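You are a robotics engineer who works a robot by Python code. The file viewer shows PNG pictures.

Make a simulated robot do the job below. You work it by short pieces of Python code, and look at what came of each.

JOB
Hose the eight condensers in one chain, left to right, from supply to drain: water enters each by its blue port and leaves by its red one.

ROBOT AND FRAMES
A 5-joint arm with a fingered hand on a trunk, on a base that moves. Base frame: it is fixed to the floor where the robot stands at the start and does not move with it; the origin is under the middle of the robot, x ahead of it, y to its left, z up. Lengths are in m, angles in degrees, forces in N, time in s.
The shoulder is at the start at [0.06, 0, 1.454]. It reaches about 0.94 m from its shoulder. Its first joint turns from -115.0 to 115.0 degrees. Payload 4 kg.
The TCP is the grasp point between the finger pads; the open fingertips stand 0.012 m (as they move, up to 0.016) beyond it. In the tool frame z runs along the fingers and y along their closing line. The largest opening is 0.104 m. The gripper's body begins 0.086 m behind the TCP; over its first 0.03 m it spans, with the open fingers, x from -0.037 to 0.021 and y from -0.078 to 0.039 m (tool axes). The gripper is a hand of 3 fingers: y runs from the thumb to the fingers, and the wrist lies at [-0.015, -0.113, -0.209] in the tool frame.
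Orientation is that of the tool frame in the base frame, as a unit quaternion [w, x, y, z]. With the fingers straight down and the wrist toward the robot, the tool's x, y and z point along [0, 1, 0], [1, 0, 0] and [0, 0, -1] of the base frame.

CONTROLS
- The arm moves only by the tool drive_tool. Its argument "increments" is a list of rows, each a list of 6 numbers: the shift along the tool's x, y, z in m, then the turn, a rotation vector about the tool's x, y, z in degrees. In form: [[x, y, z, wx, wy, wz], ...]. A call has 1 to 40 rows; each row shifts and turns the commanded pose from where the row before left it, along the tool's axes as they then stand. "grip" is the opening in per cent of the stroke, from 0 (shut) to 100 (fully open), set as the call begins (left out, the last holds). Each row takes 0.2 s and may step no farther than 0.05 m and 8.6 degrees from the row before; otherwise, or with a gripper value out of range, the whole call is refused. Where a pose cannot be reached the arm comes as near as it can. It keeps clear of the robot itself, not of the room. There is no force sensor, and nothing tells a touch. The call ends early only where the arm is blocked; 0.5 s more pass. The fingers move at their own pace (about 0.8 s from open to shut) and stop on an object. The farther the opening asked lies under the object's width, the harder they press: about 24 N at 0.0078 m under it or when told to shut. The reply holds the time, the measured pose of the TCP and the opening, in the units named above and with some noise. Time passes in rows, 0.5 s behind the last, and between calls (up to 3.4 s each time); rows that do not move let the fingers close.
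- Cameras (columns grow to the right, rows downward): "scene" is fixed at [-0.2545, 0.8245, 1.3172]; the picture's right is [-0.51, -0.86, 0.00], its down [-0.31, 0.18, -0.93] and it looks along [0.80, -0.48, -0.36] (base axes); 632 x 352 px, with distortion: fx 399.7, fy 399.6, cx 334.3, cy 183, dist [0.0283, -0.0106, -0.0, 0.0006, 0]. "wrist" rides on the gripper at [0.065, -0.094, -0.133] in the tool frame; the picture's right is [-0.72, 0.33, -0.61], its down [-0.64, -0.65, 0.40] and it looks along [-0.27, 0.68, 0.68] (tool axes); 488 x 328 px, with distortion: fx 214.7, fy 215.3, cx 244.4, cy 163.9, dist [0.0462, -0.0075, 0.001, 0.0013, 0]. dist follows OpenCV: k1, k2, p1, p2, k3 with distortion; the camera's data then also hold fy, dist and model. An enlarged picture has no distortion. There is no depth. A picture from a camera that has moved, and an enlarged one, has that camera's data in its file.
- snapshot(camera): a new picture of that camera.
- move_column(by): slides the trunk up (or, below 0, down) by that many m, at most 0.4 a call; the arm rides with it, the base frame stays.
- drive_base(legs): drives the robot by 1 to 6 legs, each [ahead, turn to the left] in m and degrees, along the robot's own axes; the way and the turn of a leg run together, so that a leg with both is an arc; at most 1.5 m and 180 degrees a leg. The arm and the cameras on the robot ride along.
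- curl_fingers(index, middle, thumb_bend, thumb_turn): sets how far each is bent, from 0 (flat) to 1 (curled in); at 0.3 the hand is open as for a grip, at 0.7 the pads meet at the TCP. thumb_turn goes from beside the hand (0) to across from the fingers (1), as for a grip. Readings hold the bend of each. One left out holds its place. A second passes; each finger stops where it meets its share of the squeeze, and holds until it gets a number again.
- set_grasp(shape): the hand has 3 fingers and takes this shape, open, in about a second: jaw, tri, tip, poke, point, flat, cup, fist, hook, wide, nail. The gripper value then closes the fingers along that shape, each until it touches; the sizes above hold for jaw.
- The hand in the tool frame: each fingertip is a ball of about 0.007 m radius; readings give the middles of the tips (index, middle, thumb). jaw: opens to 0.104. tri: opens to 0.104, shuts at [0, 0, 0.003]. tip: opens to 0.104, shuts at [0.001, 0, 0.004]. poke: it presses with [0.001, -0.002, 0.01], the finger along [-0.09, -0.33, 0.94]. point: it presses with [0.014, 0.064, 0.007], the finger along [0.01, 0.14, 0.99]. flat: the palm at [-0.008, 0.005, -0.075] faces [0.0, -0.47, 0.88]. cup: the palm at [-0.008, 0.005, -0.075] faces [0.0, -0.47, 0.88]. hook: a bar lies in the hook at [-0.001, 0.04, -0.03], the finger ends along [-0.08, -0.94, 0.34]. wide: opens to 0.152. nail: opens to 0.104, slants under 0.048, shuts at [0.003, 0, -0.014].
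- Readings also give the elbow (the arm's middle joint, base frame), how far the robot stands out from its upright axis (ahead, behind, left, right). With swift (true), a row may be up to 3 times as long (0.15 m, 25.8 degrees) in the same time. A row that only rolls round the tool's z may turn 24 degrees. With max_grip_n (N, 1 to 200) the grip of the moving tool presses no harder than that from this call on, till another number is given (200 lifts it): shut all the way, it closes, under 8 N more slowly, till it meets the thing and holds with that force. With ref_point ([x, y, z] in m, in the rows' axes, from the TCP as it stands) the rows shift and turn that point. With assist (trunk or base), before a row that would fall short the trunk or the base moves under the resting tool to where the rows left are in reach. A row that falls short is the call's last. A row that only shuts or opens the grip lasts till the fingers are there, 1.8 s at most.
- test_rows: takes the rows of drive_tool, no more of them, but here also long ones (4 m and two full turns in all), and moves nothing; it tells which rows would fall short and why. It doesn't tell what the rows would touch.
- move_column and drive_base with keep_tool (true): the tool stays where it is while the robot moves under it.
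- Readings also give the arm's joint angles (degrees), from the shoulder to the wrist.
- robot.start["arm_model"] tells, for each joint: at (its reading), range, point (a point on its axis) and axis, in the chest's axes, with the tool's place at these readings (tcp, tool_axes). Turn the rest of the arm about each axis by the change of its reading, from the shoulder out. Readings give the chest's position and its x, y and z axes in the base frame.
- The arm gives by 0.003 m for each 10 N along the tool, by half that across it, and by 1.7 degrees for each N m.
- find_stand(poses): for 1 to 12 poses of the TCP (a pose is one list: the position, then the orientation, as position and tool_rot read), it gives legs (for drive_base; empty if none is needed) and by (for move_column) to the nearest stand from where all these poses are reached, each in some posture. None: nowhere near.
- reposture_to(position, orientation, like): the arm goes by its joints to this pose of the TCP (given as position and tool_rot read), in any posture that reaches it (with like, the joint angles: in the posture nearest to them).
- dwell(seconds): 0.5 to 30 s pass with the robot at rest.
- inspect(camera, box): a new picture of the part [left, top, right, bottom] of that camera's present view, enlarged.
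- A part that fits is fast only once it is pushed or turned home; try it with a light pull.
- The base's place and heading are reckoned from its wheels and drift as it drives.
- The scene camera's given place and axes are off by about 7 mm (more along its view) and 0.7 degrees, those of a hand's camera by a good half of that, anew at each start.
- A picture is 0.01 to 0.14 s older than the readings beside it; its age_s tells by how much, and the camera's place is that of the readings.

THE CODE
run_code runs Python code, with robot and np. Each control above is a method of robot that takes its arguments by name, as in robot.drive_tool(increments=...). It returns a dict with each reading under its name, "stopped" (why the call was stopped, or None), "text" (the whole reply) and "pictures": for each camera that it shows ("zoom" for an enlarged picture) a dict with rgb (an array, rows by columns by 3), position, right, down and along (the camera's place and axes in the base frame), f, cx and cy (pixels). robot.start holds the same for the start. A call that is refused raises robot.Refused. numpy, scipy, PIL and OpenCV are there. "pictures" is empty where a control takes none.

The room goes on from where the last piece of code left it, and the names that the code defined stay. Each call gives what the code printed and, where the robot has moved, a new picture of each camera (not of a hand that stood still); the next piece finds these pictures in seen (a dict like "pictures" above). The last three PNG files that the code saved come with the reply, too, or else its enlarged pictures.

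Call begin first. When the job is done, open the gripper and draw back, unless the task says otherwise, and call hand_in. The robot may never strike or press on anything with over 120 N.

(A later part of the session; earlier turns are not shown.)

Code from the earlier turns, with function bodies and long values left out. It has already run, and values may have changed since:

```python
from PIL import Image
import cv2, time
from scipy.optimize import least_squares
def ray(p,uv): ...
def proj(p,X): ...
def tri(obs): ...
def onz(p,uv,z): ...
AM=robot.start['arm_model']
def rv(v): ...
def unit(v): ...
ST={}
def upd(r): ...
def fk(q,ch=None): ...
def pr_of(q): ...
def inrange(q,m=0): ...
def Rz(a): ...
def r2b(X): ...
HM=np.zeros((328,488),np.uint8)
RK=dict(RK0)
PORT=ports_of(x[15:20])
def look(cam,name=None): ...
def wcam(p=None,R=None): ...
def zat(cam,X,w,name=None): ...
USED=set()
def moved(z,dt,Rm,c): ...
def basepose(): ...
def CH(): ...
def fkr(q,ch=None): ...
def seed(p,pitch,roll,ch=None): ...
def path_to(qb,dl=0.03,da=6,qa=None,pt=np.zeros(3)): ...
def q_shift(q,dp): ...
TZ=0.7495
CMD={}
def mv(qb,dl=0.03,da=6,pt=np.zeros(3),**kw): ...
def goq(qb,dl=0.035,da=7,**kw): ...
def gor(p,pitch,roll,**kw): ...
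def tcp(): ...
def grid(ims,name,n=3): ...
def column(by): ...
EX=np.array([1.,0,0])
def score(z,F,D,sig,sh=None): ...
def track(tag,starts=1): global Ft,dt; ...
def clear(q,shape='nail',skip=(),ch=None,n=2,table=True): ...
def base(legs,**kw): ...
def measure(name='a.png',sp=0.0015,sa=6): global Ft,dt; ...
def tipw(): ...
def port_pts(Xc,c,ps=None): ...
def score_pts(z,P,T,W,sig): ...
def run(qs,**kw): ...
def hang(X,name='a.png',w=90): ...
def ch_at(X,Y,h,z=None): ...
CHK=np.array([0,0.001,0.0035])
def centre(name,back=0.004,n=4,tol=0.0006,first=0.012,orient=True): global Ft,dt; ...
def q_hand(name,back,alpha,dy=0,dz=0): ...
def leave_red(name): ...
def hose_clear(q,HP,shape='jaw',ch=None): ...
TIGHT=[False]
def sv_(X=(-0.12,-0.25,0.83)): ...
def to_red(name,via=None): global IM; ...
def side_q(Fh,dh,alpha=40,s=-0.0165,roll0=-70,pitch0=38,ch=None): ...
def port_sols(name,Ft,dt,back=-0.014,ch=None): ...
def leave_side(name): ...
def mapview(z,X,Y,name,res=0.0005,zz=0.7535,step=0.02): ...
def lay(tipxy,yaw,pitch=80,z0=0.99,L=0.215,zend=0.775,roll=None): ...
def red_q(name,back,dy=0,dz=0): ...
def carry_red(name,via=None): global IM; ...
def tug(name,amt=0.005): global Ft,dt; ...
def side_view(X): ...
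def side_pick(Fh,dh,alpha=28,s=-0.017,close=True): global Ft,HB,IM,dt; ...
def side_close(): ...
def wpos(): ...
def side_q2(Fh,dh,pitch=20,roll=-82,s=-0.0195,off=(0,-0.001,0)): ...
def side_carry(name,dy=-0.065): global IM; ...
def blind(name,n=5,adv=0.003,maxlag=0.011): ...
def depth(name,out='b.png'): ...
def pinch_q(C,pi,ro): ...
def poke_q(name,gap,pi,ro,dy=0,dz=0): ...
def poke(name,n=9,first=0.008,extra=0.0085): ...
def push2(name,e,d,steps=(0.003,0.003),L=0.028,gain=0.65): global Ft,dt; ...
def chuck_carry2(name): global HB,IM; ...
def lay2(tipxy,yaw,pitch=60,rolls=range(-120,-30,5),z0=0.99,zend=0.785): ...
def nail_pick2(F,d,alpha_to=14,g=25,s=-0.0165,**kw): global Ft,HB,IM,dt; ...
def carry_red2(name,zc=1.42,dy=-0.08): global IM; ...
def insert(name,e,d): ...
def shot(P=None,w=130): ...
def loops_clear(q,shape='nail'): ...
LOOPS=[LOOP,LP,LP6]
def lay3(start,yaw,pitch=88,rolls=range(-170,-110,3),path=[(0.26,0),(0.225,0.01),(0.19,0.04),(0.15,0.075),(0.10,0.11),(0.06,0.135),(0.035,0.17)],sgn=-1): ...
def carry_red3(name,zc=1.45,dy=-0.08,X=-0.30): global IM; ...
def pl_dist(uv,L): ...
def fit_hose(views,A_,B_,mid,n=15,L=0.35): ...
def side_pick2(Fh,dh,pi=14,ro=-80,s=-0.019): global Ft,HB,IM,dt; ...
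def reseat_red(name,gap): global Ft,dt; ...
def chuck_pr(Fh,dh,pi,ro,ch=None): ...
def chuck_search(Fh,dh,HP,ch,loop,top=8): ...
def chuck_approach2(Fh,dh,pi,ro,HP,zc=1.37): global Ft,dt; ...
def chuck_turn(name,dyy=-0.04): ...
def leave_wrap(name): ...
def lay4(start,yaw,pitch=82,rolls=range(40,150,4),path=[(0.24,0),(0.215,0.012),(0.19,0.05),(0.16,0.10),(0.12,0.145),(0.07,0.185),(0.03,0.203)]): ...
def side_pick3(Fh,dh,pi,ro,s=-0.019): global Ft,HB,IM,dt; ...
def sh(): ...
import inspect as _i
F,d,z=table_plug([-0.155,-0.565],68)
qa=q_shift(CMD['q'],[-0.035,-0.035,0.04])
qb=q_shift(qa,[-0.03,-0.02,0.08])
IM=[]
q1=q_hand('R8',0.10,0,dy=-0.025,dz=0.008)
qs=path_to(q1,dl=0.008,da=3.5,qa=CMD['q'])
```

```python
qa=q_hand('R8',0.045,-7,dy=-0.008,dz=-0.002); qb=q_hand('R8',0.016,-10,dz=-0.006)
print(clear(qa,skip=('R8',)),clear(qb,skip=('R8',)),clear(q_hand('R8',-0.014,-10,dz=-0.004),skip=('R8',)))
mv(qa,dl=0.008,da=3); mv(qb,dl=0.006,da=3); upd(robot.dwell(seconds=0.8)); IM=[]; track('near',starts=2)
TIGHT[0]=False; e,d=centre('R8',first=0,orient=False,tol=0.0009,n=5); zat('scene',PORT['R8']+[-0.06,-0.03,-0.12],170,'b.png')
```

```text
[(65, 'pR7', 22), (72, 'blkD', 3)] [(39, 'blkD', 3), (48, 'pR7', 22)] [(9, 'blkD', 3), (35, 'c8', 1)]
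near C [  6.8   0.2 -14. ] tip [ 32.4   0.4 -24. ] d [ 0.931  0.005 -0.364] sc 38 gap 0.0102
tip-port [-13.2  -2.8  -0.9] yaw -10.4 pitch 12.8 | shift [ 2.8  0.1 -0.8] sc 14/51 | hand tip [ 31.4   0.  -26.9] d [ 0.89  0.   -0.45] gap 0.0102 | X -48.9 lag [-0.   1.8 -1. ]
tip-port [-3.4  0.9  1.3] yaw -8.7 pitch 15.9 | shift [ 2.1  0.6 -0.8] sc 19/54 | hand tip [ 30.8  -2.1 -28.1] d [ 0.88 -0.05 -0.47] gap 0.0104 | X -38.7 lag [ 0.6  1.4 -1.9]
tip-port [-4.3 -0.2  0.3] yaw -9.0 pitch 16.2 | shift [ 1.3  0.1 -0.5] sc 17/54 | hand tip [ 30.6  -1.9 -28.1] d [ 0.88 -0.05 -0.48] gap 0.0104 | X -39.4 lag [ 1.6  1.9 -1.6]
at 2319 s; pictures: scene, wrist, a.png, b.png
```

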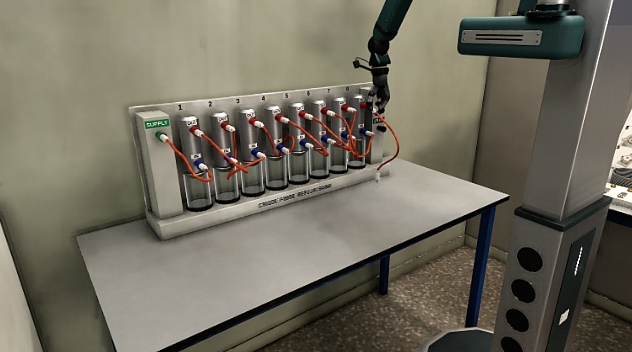

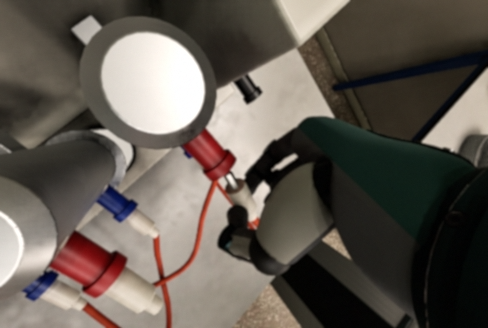

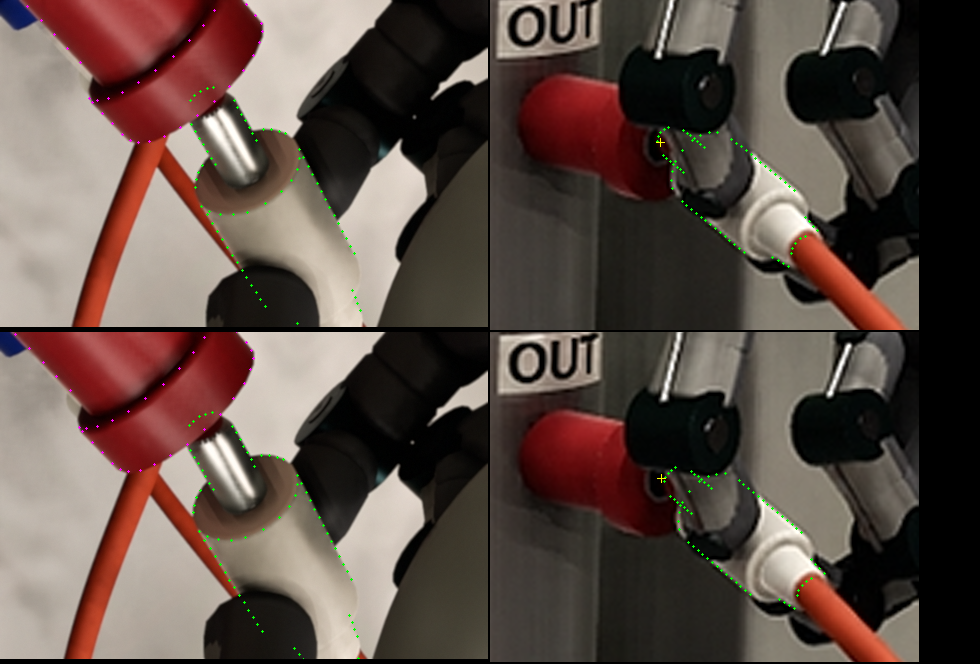

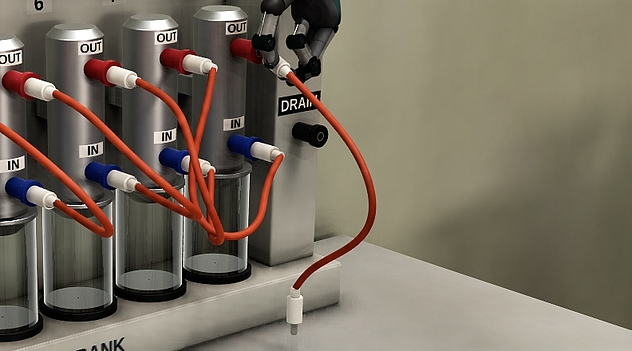

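```python
e,d=insert('R8',e,d); print(clear(CMD['q'],skip=('R8',),n=3))
```

```text
tip-port [ 1.7 -0.1 -0.5] yaw -10.7 pitch 15.1 | shift [ 2.   0.  -0.7] sc 20/44 | hand tip [ 30.   -1.6 -29. ] d [ 0.88 -0.02 -0.48] gap 0.0103 | X -33.0 lag [ 0.4  2.6 -2.6]
tip-port [ 2.2 -0.3 -0.1] yaw -7.9 pitch 12.3 | shift [ 1.5  0.3 -0.6] sc 23/51 | hand tip [ 30.3  -0.6 -25.6] d [ 0.91 -0.02 -0.42] gap 0.0087 | X -32.2 lag [-1.   2.5 -3.4]
tip-port [ 6.8 -0.4 -0.1] yaw -2.1 pitch 4.3 | shift [ 1.8 -0.5 -0.7] sc 24/45 | hand tip [ 32.2  -0.9 -20.8] d [ 0.97 -0.03 -0.26] gap 0.0087 | X -28.6 lag [-0.5  2.6 -3.1]
tip-port [8.7 0.  0.2] yaw 0.4 pitch 2.5 | shift [ 1.4  0.2 -0.5] sc 21/45 | hand tip [ 32.6  -1.2 -19.1] d [ 0.98 -0.04 -0.21] gap 0.0087 | X -26.8 lag [-1.4  2.  -2.8]
tip-port [9.3 0.  0.2] yaw 0.4 pitch 2.8 | shift [ 2.3 -0.5 -0.9] sc 20/45 | hand tip [ 32.   -1.3 -19.1] d [ 0.98 -0.05 -0.21] gap 0.0087 | X -25.7 lag [-3.2  1.8 -4.2]
tip-port [11.6 -0.9 -0.6] yaw -1.7 pitch -0.5 | shift [ 2.2 -0.5 -0.9] sc 23/39 | hand tip [ 30.4   0.6 -17.7] d [ 0.98  0.02 -0.19] gap 0.0086 | X -21.5 lag [-2.5  1.7 -2.9]
tip-port [11.4 -1.1 -0.8] yaw -2.2 pitch -1.3 | shift [ 2.3 -0.3 -0.9] sc 23/38 | hand tip [ 29.8   0.5 -17.9] d [ 0.98  0.03 -0.18] gap 0.0086 | X -21.1 lag [-4.4  1.3 -4. ]
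tip-port [11.3 -1.  -0.8] yaw -2.2 pitch -1.3 | shift [ 1.7 -0.1 -0.6] sc 23/38 | hand tip [ 28.5   0.4 -17.9] d [ 0.98  0.03 -0.18] gap 0.0087 | X -19.9 lag [-5.1  2.1 -4. ]
tip-port [19.5 -1.6 -1.7] yaw -2.2 pitch -1.8 | shift [ 2.  -0.2 -0.8] sc 22/36 | hand tip [ 33.9   1.2 -19. ] d [ 0.98  0.04 -0.18] gap 0.0083 | X -17.2 lag [-6.   2.5 -4.7]
tip-port [19.7 -1.2 -1.5] yaw -1.7 pitch -1.6 | shift [ 1.5 -1.  -0.5] sc 22/38 | hand tip [ 32.9   0.9 -18.5] d [ 0.98  0.03 -0.17] gap 0.0082 | X -15.9 lag [-6.9  1.8 -4.2]
[(-1, 'blkD', 3), (26, 'c8', 20), (48, 'R7', 22)]
at 2334 s; pictures: scene, wrist, a.png
```

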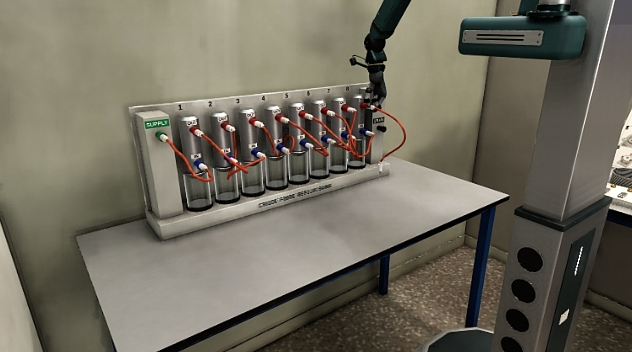

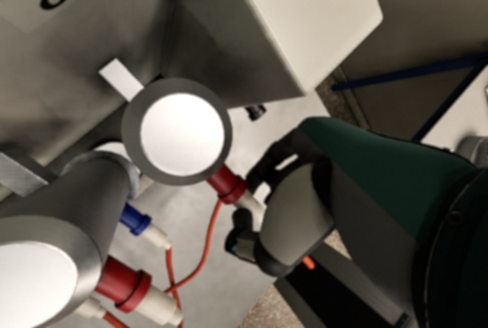

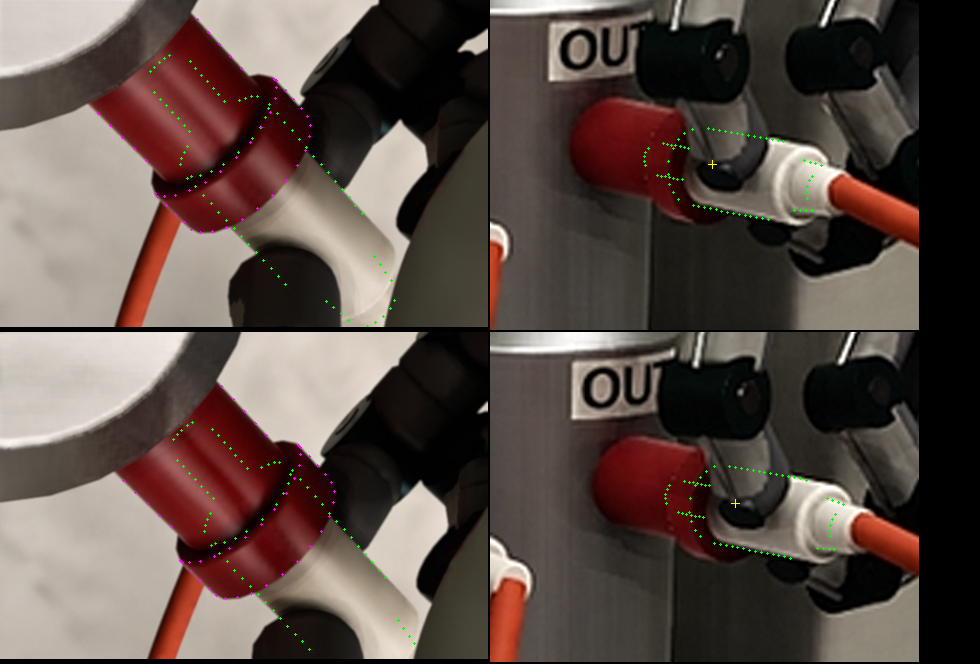

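```python
r=leave_red('R8'); zat('scene',PORT['R8']+[-0.06,-0.03,-0.12],170,'a.png');
```

```text
R8 face gap mm [ 0.2 -0.   0.1] [0.999 0.    0.033] sc 24 56
at 2342 s; pictures: scene, wrist, b.png, a.png
```

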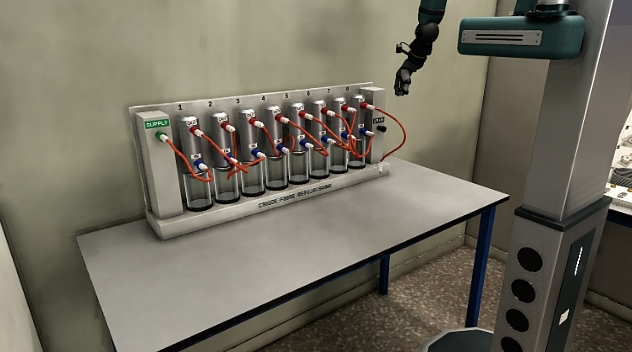

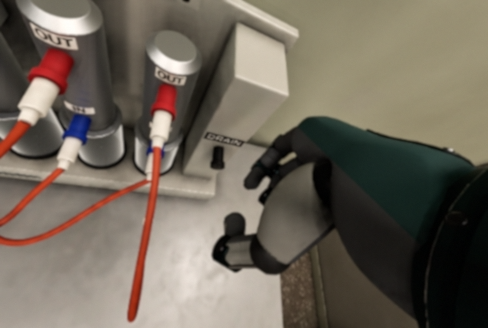

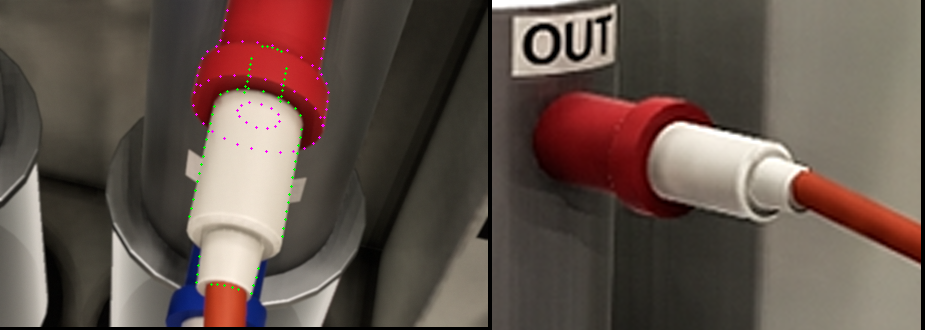

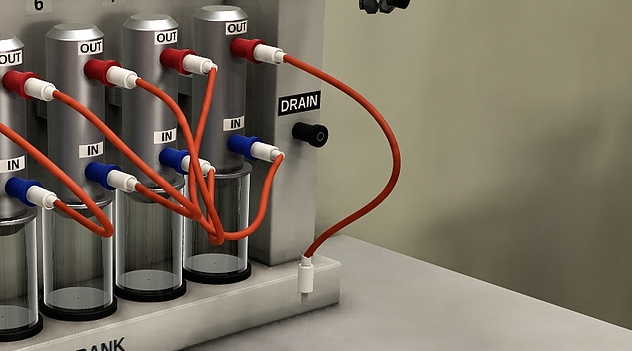

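```python
gor([-0.13,-0.78,1.06],55,15,dl=0.015,da=6); gor([-0.13,-0.80,0.95],50,5,dl=0.015,da=6); upd(robot.dwell(seconds=1))
VS=zat('scene',PORT['R8']+[-0.06,-0.03,-0.12],170,'a.png'); VW=look('wrist'); Image.fromarray(VW['rgb']).resize((976,656),Image.BICUBIC).save('b.png'); print(wcam()['position'])
```

```text
[-0.1976 -0.7041  1.0862]
at 2347 s; pictures: scene, wrist, a.png, b.png
```

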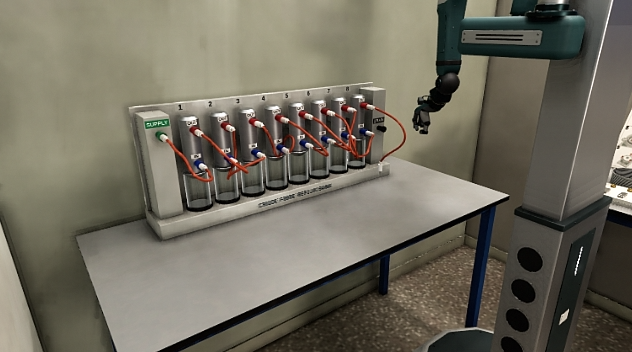

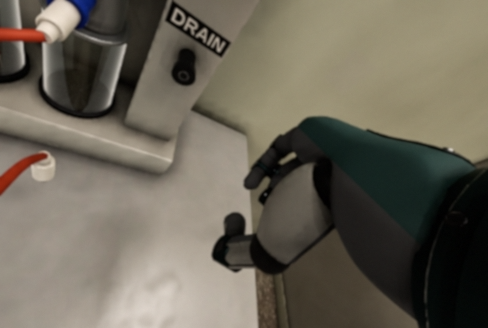

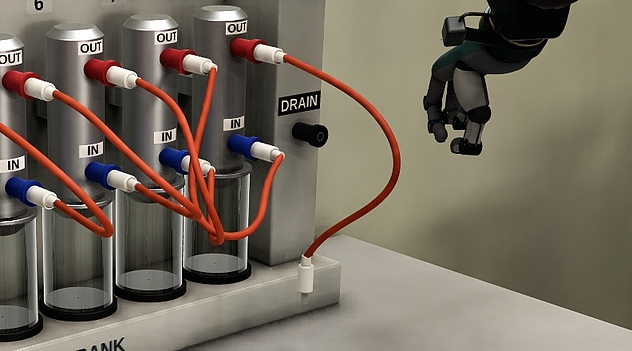

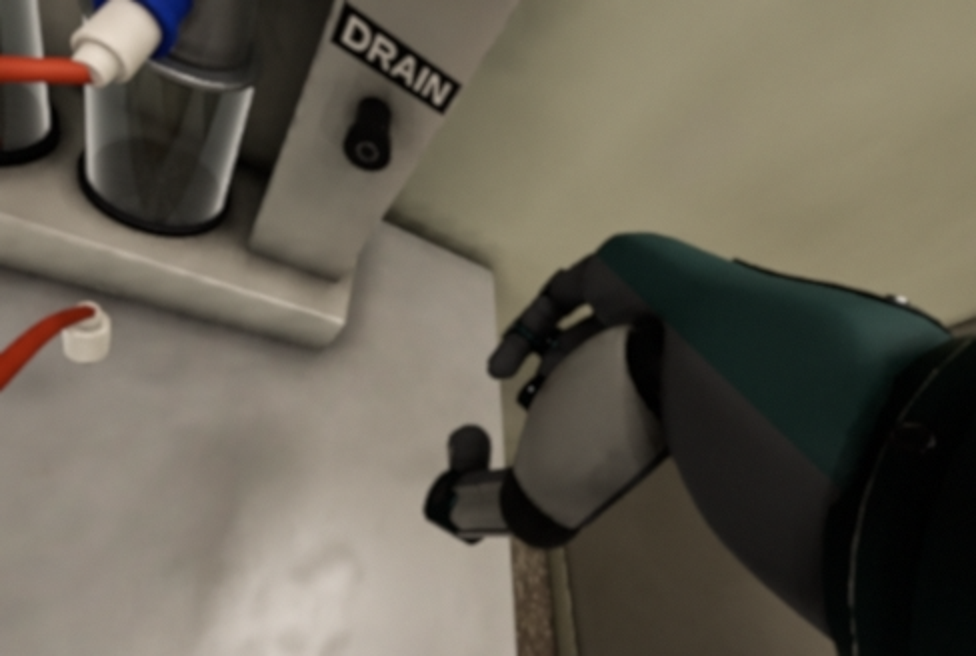

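```python
X,e=tri([(VS,(305,278)),(VW,(43.5,168))]); print(X,e); Fh,dh=hang(X,'c.png')
gor([-0.12,-0.83,0.93],45,-25,dl=0.015,da=6); upd(robot.dwell(seconds=0.5)); VW=look('wrist'); print(wcam()['position'],wcam()['along']); Image.fromarray(VW['rgb']).resize((976,656),Image.BICUBIC).save('b.png')
```

```text
[-0.0713 -0.6548  0.8261] [0.000370625124999526, 0.00037062512499949244]
score 55.3 shift [0.6 0.3]
centre [-0.0717 -0.655   0.8263] d [ 0.0075  0.0027 -1.    ]
[-0.2222 -0.7226  1.0329] [ 0.7235 -0.472  -0.5038]
at 2349 s; pictures: scene, wrist, c.png, b.png
```

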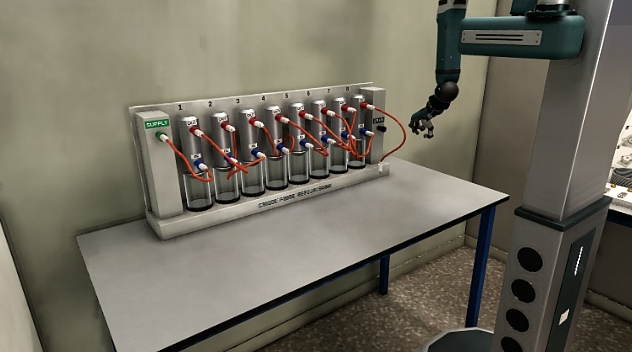

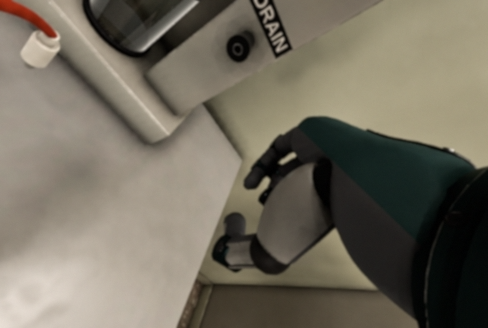

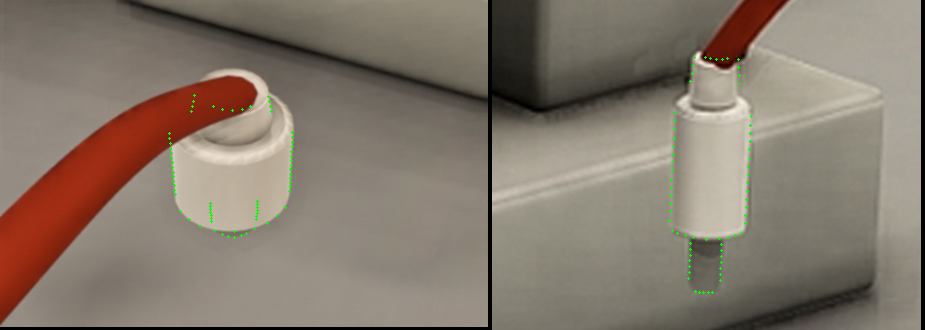

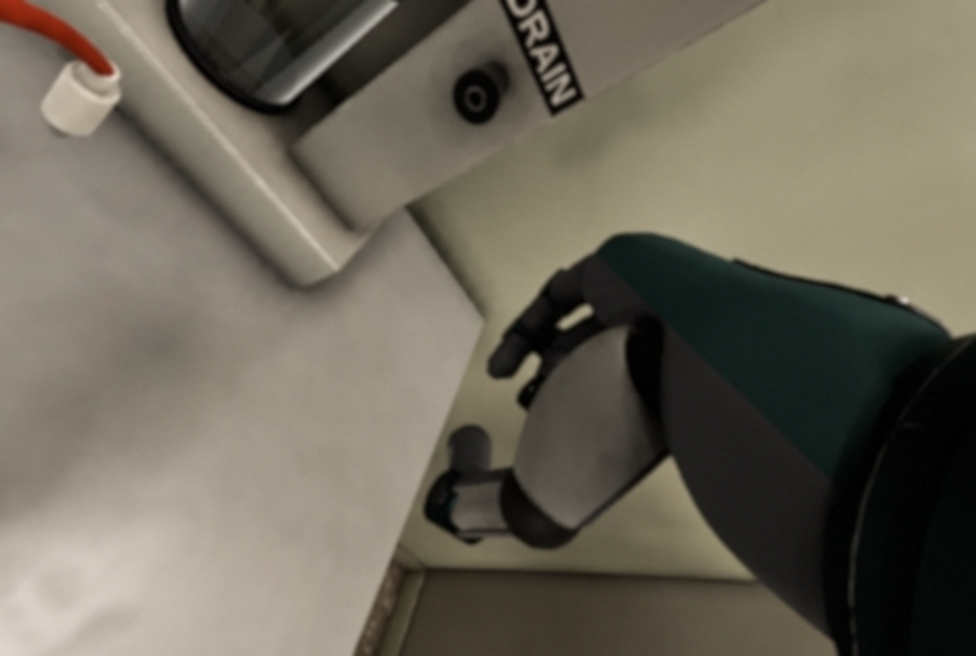

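```python
q=seed([-0.13,-0.85,0.93],48,85); p,R=fkr(q); c=wcam(p,R); print(c['position'],c['along'],q.round(),proj(c,np.array([PORT['R8']-[0.04,0,0],Fh,[-0.17,-0.68,0.94]])))
mv(q,dl=0.015,da=7); upd(robot.dwell(seconds=0.5)); VW=look('wrist'); Image.fromarray(VW['rgb']).resize((976,656),Image.BICUBIC).save('b.png'); VS=zat('scene',PORT['R8']+[-0.06,-0.03,-0.12],170,'a.png')
```

```text
[-0.1859 -0.8205  1.0993] [ 0.314  -0.3576 -0.8795] [ 28.  83. 107. -53.  85.] [[ 47561.4629 -41008.0133]
 [   154.9933    410.1471]
 [   197.496     624.2397]]
at 2353 s; pictures: scene, wrist, b.png, a.png
```

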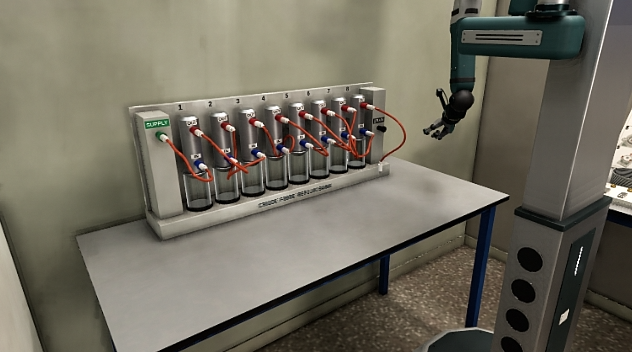

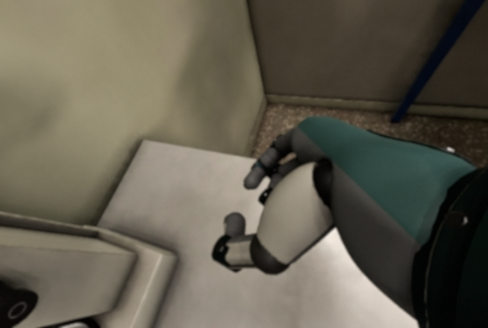

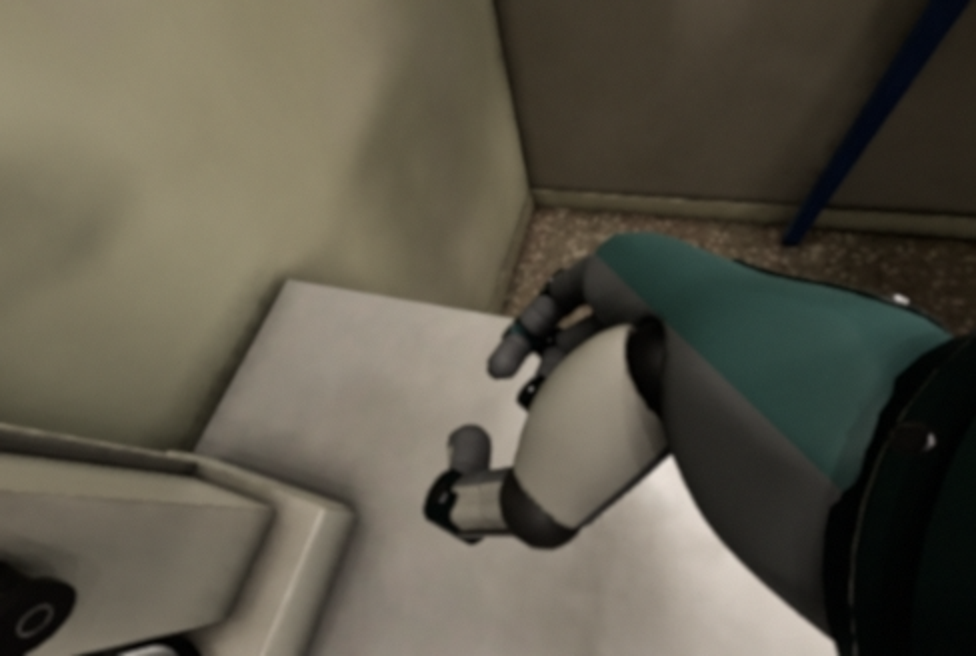

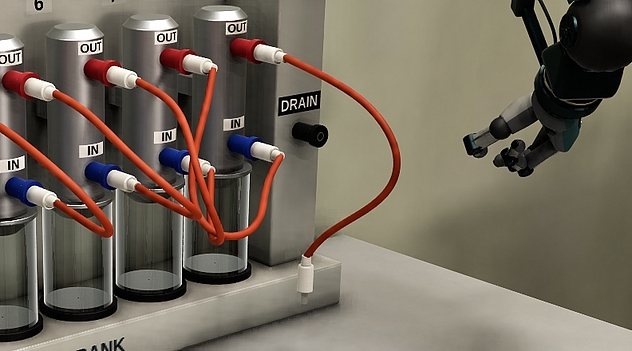

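```python
p,R=fkr(seed(PORT['R8']+[-0.10,-0.07,0.04],62,20)); c=wcam(p,R)
plS=[(285,57),(320,75),(355,97),(383,125),(397,160),(390,187),(365,210),(335,228),(310,254)]
plW=[(159,148),(151,200),(141,262),(132,318)]
A_=PORT['R8']-[0.04,0,0]; B_=Fh-dh*0.04
HP=fit_hose([(VS,plS,1.0)],A_,B_,[-0.17,-0.66,0.95]); print(proj(c,HP).round())
def resY(dy):
    return None
# intersect the scene rays with the plane through the wrist camera and the hose's top view line
o,v1=ray(c,plW[0]); o,v2=ray(c,plW[-1]); n=np.cross(v1,v2); HP2=[]
for uv in plS:
    o2,v=ray(VS,uv); t=((o-o2)@n)/(v@n); HP2.append(o2+t*v)
HP2=np.array(HP2); print(HP2.round(3), np.linalg.norm(np.diff(HP2,axis=0),axis=1).sum())
```

```text
len 0.321 cost 6.4
[[154. 147.]
 [163. 170.]
 [170. 192.]
 [175. 213.]
 [177. 234.]
 [176. 255.]
 [168. 272.]
 [159. 287.]
 [148. 288.]
 [139. 278.]
 [133. 265.]
 [132. 250.]
 [135. 239.]
 [141. 228.]
 [146. 218.]]
[[-0.034 -0.65   1.049]
 [-0.081 -0.652  1.038]
 [-0.127 -0.654  1.024]
 [-0.163 -0.656  1.003]
 [-0.182 -0.658  0.973]
 [-0.175 -0.659  0.945]
 [-0.145 -0.659  0.915]
 [-0.106 -0.658  0.888]
 [-0.073 -0.658  0.852]] 0.3415342990419364
at 2353 s; pictures: none, as the robot has not moved
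```

```python
HP=HP2.copy(); print(basepose(), CH()[0])
dtn=unit([-0.17,-0.12,0.97]); Ftn=CHK+dtn*0.0165
for b in ((-0.63,-0.657,0),(-0.63,-0.657,-50),(-0.66,-0.72,0),(-0.66,-0.72,-50),(-0.66,-0.56,0),(-0.66,-0.45,0)):
    for z in (1.37,):
        ch=ch_at(*b,z); print('BASE',b,z)
        for q in port_sols('D',Ftn,dtn,ch=ch): print('    ',q.round(),inrange(q,1),np.round(pr_of(q)),clear(q,'jaw',skip=('D',),ch=ch,n=2))
        chuck_search(Fh,dh,HP,ch,LOOPS[-1],top=3)
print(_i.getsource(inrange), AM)
```

```text
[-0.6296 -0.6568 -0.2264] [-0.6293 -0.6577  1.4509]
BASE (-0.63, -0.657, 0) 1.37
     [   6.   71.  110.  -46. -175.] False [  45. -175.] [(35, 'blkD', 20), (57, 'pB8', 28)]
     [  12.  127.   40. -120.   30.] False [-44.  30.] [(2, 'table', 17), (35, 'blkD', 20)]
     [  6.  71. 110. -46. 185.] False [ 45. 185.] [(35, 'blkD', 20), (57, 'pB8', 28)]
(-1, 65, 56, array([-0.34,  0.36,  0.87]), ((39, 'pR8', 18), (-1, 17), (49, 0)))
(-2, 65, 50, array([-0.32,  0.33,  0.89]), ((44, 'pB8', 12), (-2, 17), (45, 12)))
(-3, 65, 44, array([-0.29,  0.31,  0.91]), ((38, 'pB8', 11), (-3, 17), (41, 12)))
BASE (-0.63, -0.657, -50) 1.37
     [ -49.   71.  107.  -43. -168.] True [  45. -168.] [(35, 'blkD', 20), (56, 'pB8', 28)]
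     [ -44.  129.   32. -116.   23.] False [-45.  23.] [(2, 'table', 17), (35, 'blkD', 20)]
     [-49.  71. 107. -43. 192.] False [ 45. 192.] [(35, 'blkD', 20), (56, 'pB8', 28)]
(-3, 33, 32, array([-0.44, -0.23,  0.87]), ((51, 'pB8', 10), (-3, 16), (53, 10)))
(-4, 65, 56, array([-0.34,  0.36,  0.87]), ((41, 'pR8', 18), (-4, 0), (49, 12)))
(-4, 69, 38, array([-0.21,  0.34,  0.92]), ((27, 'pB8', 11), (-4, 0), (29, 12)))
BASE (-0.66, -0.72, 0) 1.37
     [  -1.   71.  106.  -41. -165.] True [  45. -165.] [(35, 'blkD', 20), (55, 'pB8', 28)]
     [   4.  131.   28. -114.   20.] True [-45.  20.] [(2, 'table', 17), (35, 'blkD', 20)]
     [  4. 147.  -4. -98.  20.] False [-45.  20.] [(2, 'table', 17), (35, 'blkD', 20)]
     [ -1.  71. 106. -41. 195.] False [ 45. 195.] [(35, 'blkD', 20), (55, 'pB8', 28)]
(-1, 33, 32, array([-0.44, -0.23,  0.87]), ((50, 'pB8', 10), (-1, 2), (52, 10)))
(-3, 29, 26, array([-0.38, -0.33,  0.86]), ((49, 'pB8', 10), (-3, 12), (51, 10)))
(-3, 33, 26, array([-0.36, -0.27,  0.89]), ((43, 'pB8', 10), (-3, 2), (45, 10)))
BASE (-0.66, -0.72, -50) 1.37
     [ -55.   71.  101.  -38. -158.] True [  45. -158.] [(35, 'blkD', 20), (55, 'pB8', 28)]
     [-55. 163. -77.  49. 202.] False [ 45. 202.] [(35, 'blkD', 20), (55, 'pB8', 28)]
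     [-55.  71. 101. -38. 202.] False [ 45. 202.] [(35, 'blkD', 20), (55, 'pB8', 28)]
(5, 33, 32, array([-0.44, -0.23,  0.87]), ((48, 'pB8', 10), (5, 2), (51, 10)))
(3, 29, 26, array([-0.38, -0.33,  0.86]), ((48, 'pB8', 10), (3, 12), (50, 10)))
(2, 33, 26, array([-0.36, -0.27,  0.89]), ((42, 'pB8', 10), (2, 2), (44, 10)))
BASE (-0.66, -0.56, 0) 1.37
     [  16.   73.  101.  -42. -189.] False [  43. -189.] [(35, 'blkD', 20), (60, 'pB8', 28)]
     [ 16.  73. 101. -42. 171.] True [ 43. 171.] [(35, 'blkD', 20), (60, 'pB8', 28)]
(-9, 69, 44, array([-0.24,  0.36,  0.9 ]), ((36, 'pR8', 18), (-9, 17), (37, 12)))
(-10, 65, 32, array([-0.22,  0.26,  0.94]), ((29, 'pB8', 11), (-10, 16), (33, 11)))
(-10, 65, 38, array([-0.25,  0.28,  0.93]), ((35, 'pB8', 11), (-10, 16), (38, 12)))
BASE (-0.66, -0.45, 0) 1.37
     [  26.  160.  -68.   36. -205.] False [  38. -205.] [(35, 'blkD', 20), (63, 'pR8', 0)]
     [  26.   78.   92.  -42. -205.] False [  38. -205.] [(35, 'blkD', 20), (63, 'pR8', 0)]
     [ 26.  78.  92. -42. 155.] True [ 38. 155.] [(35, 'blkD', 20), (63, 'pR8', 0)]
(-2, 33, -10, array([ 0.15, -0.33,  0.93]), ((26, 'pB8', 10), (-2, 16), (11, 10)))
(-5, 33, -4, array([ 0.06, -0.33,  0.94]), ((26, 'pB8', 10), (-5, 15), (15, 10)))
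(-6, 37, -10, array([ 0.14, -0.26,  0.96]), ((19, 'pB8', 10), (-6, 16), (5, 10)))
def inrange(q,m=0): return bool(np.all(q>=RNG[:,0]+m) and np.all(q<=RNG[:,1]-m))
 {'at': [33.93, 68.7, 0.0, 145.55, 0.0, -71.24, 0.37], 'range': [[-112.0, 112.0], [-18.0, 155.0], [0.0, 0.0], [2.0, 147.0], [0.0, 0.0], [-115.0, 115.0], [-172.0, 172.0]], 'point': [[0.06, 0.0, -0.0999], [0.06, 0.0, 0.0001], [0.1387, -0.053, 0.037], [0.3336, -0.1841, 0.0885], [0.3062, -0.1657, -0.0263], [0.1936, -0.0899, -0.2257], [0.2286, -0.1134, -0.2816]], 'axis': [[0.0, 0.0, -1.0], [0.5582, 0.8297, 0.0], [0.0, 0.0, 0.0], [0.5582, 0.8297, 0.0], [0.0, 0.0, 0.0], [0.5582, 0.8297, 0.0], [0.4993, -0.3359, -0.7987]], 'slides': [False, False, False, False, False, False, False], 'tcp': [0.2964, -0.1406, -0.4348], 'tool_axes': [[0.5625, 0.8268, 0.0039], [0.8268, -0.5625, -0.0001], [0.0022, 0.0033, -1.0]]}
at 2353 s; pictures: none, as the robot has not moved
```

```python
print(onz(VW,(396,122),0.0), onz(VW,(267,96),0.0))
print({k:v for k,v in ST['r'].items() if k not in('pictures','text')})
gor([-0.25,-0.92,1.15],70,20,dl=0.025,da=7); gor([-0.45,-1.02,1.15],85,20,dl=0.025,da=7); upd(robot.dwell(seconds=0.5))
VF=look('wrist'); Image.fromarray(VF['rgb']).resize((976,656),Image.BICUBIC).save('b.png')
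```

```text
[-0.5263 -1.6574  0.    ] [ 0.2047 -1.7715  0.    ]
{'stopped': None, 'clock': 2353.2, 'position': [0.8759, -0.2396, 0.9284], 'tool_rot': [-0.222, 0.902, -0.004, 0.37], 'finger_gap': 0.0281, 'shape': 'nail', 'bend': [0.71, 0.93, 0.5, 1.0], 'fingertips': [[0.0018, 0.0211, -0.0141], [-0.0094, -0.004, -0.0471], [0.0017, -0.0215, -0.0146]], 'joint angles': [27.8, 83.4, 0.0, 107.3, 0.0, -52.8, 85.1], 'elbow': [0.735, -0.2271, 1.4491], 'trunk travel left (down, up)': [-0.963, 0.027], 'robot x, y, heading': [0.3542, -0.1198, 7.7], 'stands out': [0.504, 0.286, 0.326, 0.326], 'chest position': [0.3546, -0.1206, 1.4497], 'chest axes': [[0.9906, 0.1368, 0.0], [-0.1368, 0.9906, 0.0], [0.0, 0.0, 1.0]]}
at 2360 s; pictures: scene, wrist, b.png
```

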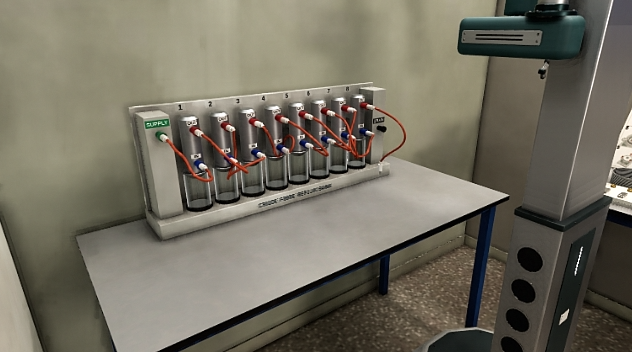

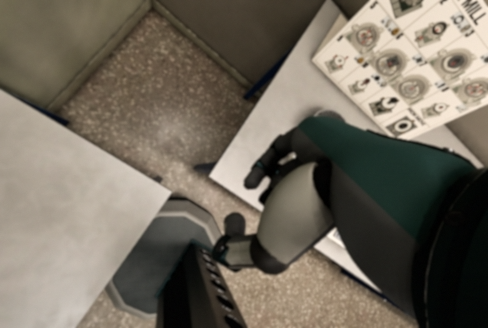

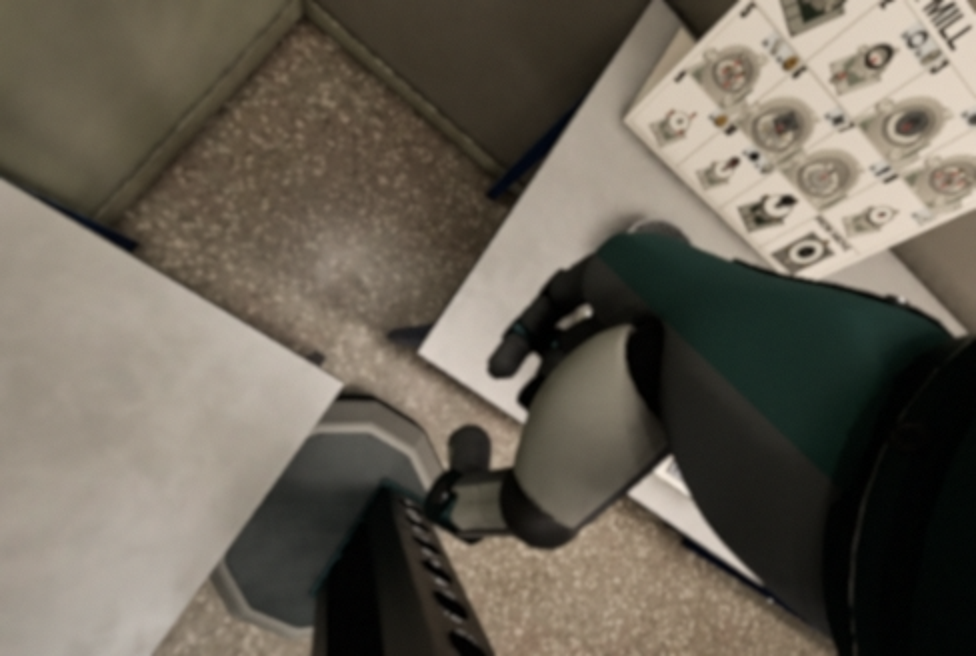

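```python
print('nb corner',onz(VF,(210,177),0.75),'nb leg',onz(VF,(197,167),0.0),'own corner',onz(VF,(171,191),TZ),'own leg',onz(VF,(160,179),0.0),'nb edge',onz(VF,(420,320),0.75))
print([ (onz(VF,uv,0.25)-[-0.63,-0.657,0]).round(3) for uv in ((186,198),(212,216),(108,288),(125,313))])
```

```text
nb corner [-0.4859 -1.0548  0.75  ] nb leg [-0.5147 -1.1092  0.    ] own corner [-0.4238 -0.9726  0.7495] own leg [-0.3822 -0.9375  0.    ] nb edge [-1.421  -1.0511  0.75  ]
[array([ 0.098, -0.284,  0.25 ]), array([-0.059, -0.275,  0.25 ]), array([0.155, 0.186, 0.25 ]), array([0.036, 0.245, 0.25 ])]
at 2360 s; pictures: none, as the robot has not moved
```

```python
def find_plugged(z,name,rng_=0.012):
    X0=PORT[name]; v=unit(X0-z['position']); e1=unit(np.cross(v,z['down'])); e2=np.cross(v,e1); best=np.zeros(2)
    for half,st,sig in((rng_,0.0004,2.0),(0.0008,0.0001,1.0)):
        g=np.arange(-half,half+st/2,st); A,B=[m.ravel() for m in np.meshgrid(g+best[0],g+best[1])]; Xs=X0+A[:,None]*e1+B[:,None]*e2
        S=score_pts(z,*port_pts(Xs,z['position']),sig)
        if name in USED: S=S+0.7*score(z,Xs,np.tile(EX,(len(Xs),1)),sig)
        i=S.argmax(); best=np.array([A[i],B[i]])
    return proj(z,X0+best[0]*e1+best[1]*e2)[0],float(S[i]),best
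def localize2(names,rng_=0.012,sig=(0.01,1.0),apply=True,w=90):
    p=wcam(); obs=[]; IM=[]
    for k in names:
        u,v=proj(p,PORT[k]-[0.01,0,0])[0]
        if not(25<u<463 and 20<v<308) or HM[int(v),int(u)]: continue
        z=zat('wrist',PORT[k]-[0.008,0,0],w); uv,s,b=find_plugged(z,k,rng_); print(k,round(s),(b*1000).round(1),end=' | ')
        im=z['rgb'].copy(); cv2.circle(im,tuple(int(round(a)) for a in uv),3,(0,255,0),-1); IM.append(im[::2,::2])
        if s>(20 if k in USED else 8): obs.append((k,z,uv,s))
    grid(IM,'a.png',4); c=obs[0][1]['position']
    def res(x):
        r=[]
        for k,z,uv,s in obs: r+=list((proj(moved(z,x[:3]*1e-3,rv([x[4],x[5],x[3]]),c),PORT[k])[0]-uv)/0.8)
        return np.array(r+list(x/np.array([sig[0]*1e3,sig[0]*1e3,1.5,sig[1],0.08,0.08])))
    s=least_squares(res,np.zeros(6),loss='soft_l1'); x=s.x; sd=np.sqrt(np.diag(np.linalg.inv(s.jac.T@s.jac)))
    if apply: cb=r2b(c); RK['yaw']-=x[3]; RK['o']=cb-Rz(RK['yaw'])@(c+x[:3]*1e-3)
    print('\nloc',[o[0] for o in obs],'d',x.round(2),'sd',sd.round(2),'maxres',np.abs(s.fun[:-6]).max().round(1)*0.8); return x
gor([-0.25,-0.85,1.15],60,30,dl=0.025,da=7); gor([-0.15,-0.70,1.12],46,35,dl=0.02,da=7); upd(robot.dwell(seconds=0.5))
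NM=['R6','R7','R8','B6','B7','B8','D']; x=localize2(NM,apply=False)
```

```text
R7 29 [-0.8  0.5] | R8 37 [-1.2  0.7] | B7 33 [-1.1  0.3] | B8 27 [-1.2  0.5] | D 29 [-1.4  0.8] | 
loc ['R7', 'R8', 'B7', 'B8', 'D'] d [ 0.26  1.58 -1.02 -0.14  0.03  0.01] sd [0.51 0.68 0.4  0.12 0.07 0.07] maxres 0.48
at 2366 s; pictures: scene, wrist, a.png
```

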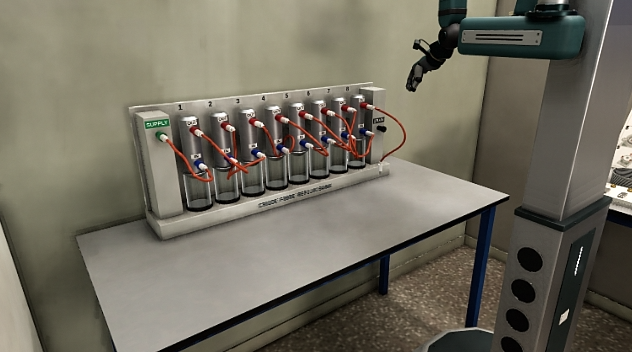

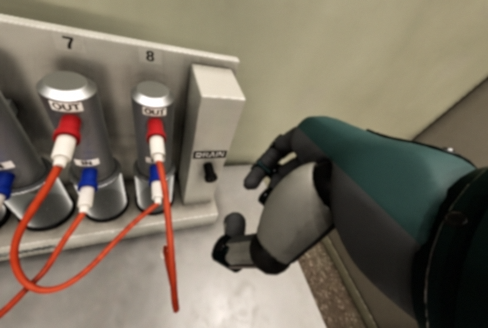

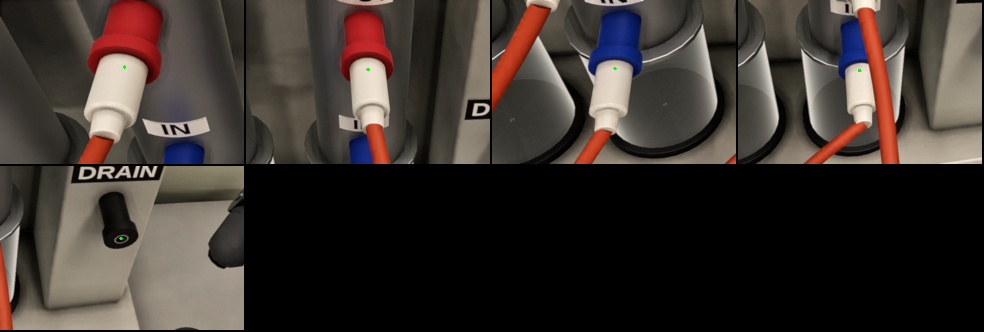

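```python
ch=ch_at(-0.677,-0.721,-68,1.37)
for q in port_sols('D',Ftn,dtn,ch=ch): print('    ',q.round(),inrange(q,1),np.round(pr_of(q)),clear(q,'jaw',skip=('D',),ch=ch,n=2))
chuck_search(Fh,dh,HP,ch,LOOPS[-1],top=6)
for pi,ro in ((36,14),(36,22),(33,26)):
    q=chuck_pr(Fh,dh,pi,ro,ch); print(pi,ro,q.round(),(fk(q,ch)[1].T@dh).round(2),clear(q,'jaw',ch=ch),hose_clear(q,HP[:-1],ch=ch),hose_clear(q,LOOPS[-1],ch=ch))
gor([-0.17,-0.66,1.2],55,30,dl=0.02); gor([-0.27,-0.38,1.2],55,30,dl=0.03,da=7); print(CMD['q'])
base([[-0.07,0],[0,-68],[0.068,0]])
```

```text
[ -74.  157.  -70.   47. -157.] False [  45. -157.] [(35, 'blkD', 20), (55, 'pB8', 28)]
     [-74.  73.  95. -33. 203.] False [ 45. 203.] [(35, 'blkD', 20), (55, 'pB8', 28)]
     [ -74.   73.   95.  -33. -157.] True [  45. -157.] [(35, 'blkD', 20), (55, 'pB8', 28)]
(5, 33, 32, array([-0.44, -0.23,  0.87]), ((48, 'pB8', 10), (5, 2), (51, 10)))
(4, 29, 26, array([-0.38, -0.33,  0.86]), ((48, 'pB8', 10), (4, 12), (50, 10)))
(3, 33, 26, array([-0.36, -0.27,  0.89]), ((42, 'pB8', 10), (3, 2), (44, 10)))
(0, 29, 20, array([-0.3 , -0.36,  0.89]), ((43, 'pB8', 10), (0, 12), (44, 10)))
(0, 33, 20, array([-0.28, -0.29,  0.91]), ((36, 'pB8', 10), (0, 2), (38, 10)))
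(-1, 37, 32, array([-0.42, -0.17,  0.89]), ((43, 'pB8', 10), (-1, 13), (46, 10)))
36 14 [-78.  88.  85. -47.  14.] [-0.19 -0.27  0.94] [(27, 'pB8', 10), (52, 'base', 24)] (-4, 16) (28, 10)
36 22 [-77.  89.  85. -47.  22.] [-0.3  -0.24  0.92] [(33, 'pB8', 10), (53, 'base', 24)] (-1, 13) (35, 10)
33 26 [-77.  90.  85. -52.  26.] [-0.36 -0.27  0.89] [(42, 'pB8', 10), (53, 'base', 24)] (3, 2) (44, 10)
Traceback (most recent call last):
  File "code288", line 6, in <module>
    gor([-0.17,-0.66,1.2],55,30,dl=0.02); gor([-0.27,-0.38,1.2],55,30,dl=0.03,da=7); print(CMD['q'])
                                          ~~~^^^^^^^^^^^^^^^^^^^^^^^^^^^^^^^^^^^^^^
  File "code28", line 24, in gor
    q,e=ik_ppr(np.array(p,float),pitch,roll,CH()); assert e<1e-4,'unreachable'; return mv(q,**kw)
                                                                                       ~~^^^^^^^^
  File "code28", line 19, in mv
    def mv(qb,dl=0.03,da=6,pt=np.zeros(3),**kw): return run(path_to(qb,dl,da,qa=CMD['q'],pt=pt),**kw)
                                                            ~~~~~~~^^^^^^^^^^^^^^^^^^^^^^^^^^^^
  File "code25", line 30, in path_to
    q,e=solve(f,q+(qb-qa)/n); assert e<0.05 and inrange(q),('path',t,q,e); qs.append(q)
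                                     ^^^^^^^^^^^^^^^^^^^^^
AssertionError: ('path', np.float64(0.30000000000000004), array([ -7.8742,  22.7097, 147.7857, -25.4896,  30.    ]), 1.1796119636642288e-13)
at 2367 s; pictures: scene, wrist
```

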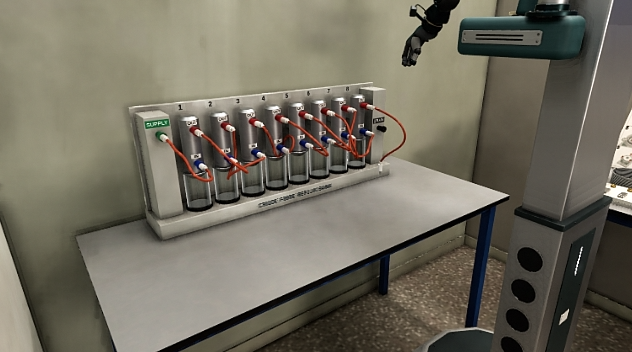

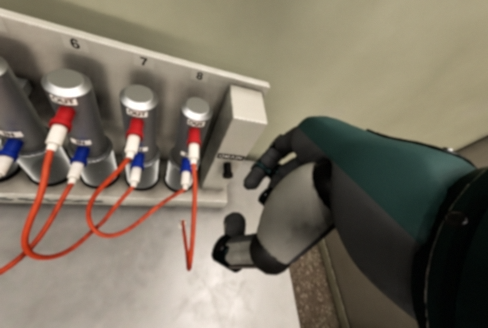

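```python
q=CMD['q'].copy(); q[0]=-45; print(fkr(q)[0]); goq(q)
base([[-0.07,0],[0,-68],[0.068,0]]); print(tcp()[0], ST['r']['stopped'])
```

```text
[-0.3093 -0.3545  1.2   ]
base [ -0.6819  -0.7255 -70.8264]
[-0.2831 -0.9249  1.2004] None
at 2376 s; pictures: scene, wrist
```

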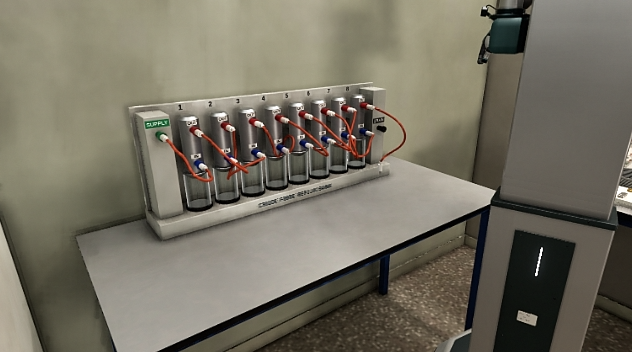

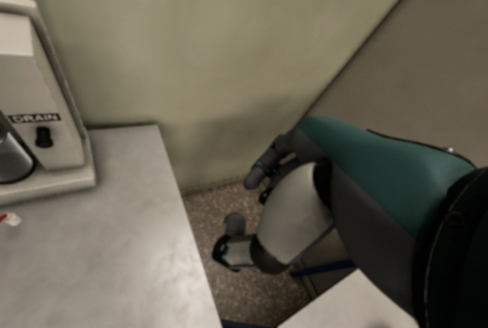

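```python
q=seed([-0.16,-0.71,1.13],46,35); print(q.round(),inrange(q,1)); goq(q); upd(robot.dwell(seconds=0.5))
x=localize2(NM,rng_=0.022,sig=(0.02,1.5),apply=False,w=110)
```

```text
[-75.  46. 127. -37.  35.] True
R7 25 [-22.4   0.5] | R8 28 [-22.6  -2.2] | B6 27 [-22.7   2. ] | B7 26 [-22.7  -0.5] | B8 22 [-22.8  -2.6] | 
loc ['R7', 'R8', 'B6', 'B7', 'B8'] d [ 0.06 14.64 -0.83  1.83  0.03  0.01] sd [0.79 0.86 0.62 0.16 0.07 0.08] maxres 0.5599999999999999
at 2379 s; pictures: scene, wrist, a.png
```

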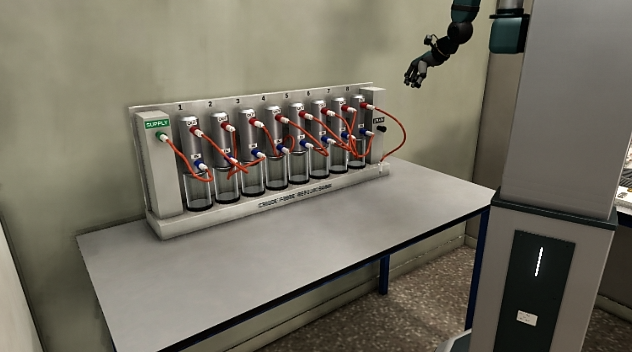

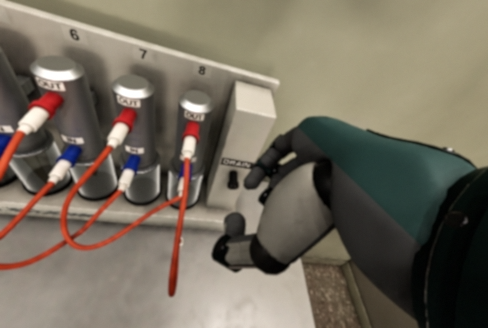

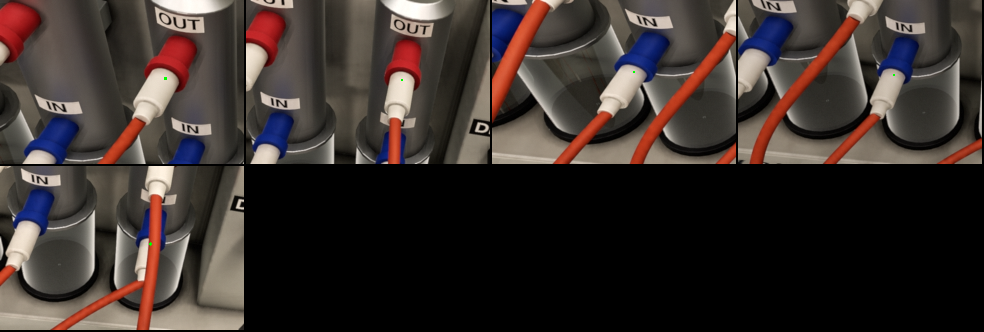

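```python
x=localize2(NM,rng_=0.026,sig=(0.02,1.5),w=110)
gor([-0.14,-0.745,1.10],44,35,dl=0.02); upd(robot.dwell(seconds=0.5)); x=localize2(NM,rng_=0.005,sig=(0.003,0.3),w=80); print(basepose())
```

```text
R7 25 [-22.4   0.6] | R8 26 [-22.7  -2.3] | B6 27 [-22.7   2. ] | B7 26 [-22.7  -0.4] | B8 24 [-23.1  -2.6] | 
loc ['R7', 'R8', 'B6', 'B7', 'B8'] d [ 0.34 14.61 -1.04  1.87  0.03  0.02] sd [0.82 0.86 0.64 0.16 0.08 0.08] maxres 0.96
R7 30 [-0.4 -0.9] | R8 34 [-0.8 -0.9] | B7 33 [-0.7 -1. ] | B8 36 [-0.9 -1.1] | D 27 [-1.  -1.2] | 
loc ['R7', 'R8', 'B7', 'B8', 'D'] d [1.5  0.7  0.01 0.05 0.03 0.02] sd [0.49 0.59 0.36 0.1  0.06 0.07] maxres 0.5599999999999999
[ -0.6779  -0.7247 -68.9061]
at 2381 s; pictures: scene, wrist, a.png
```

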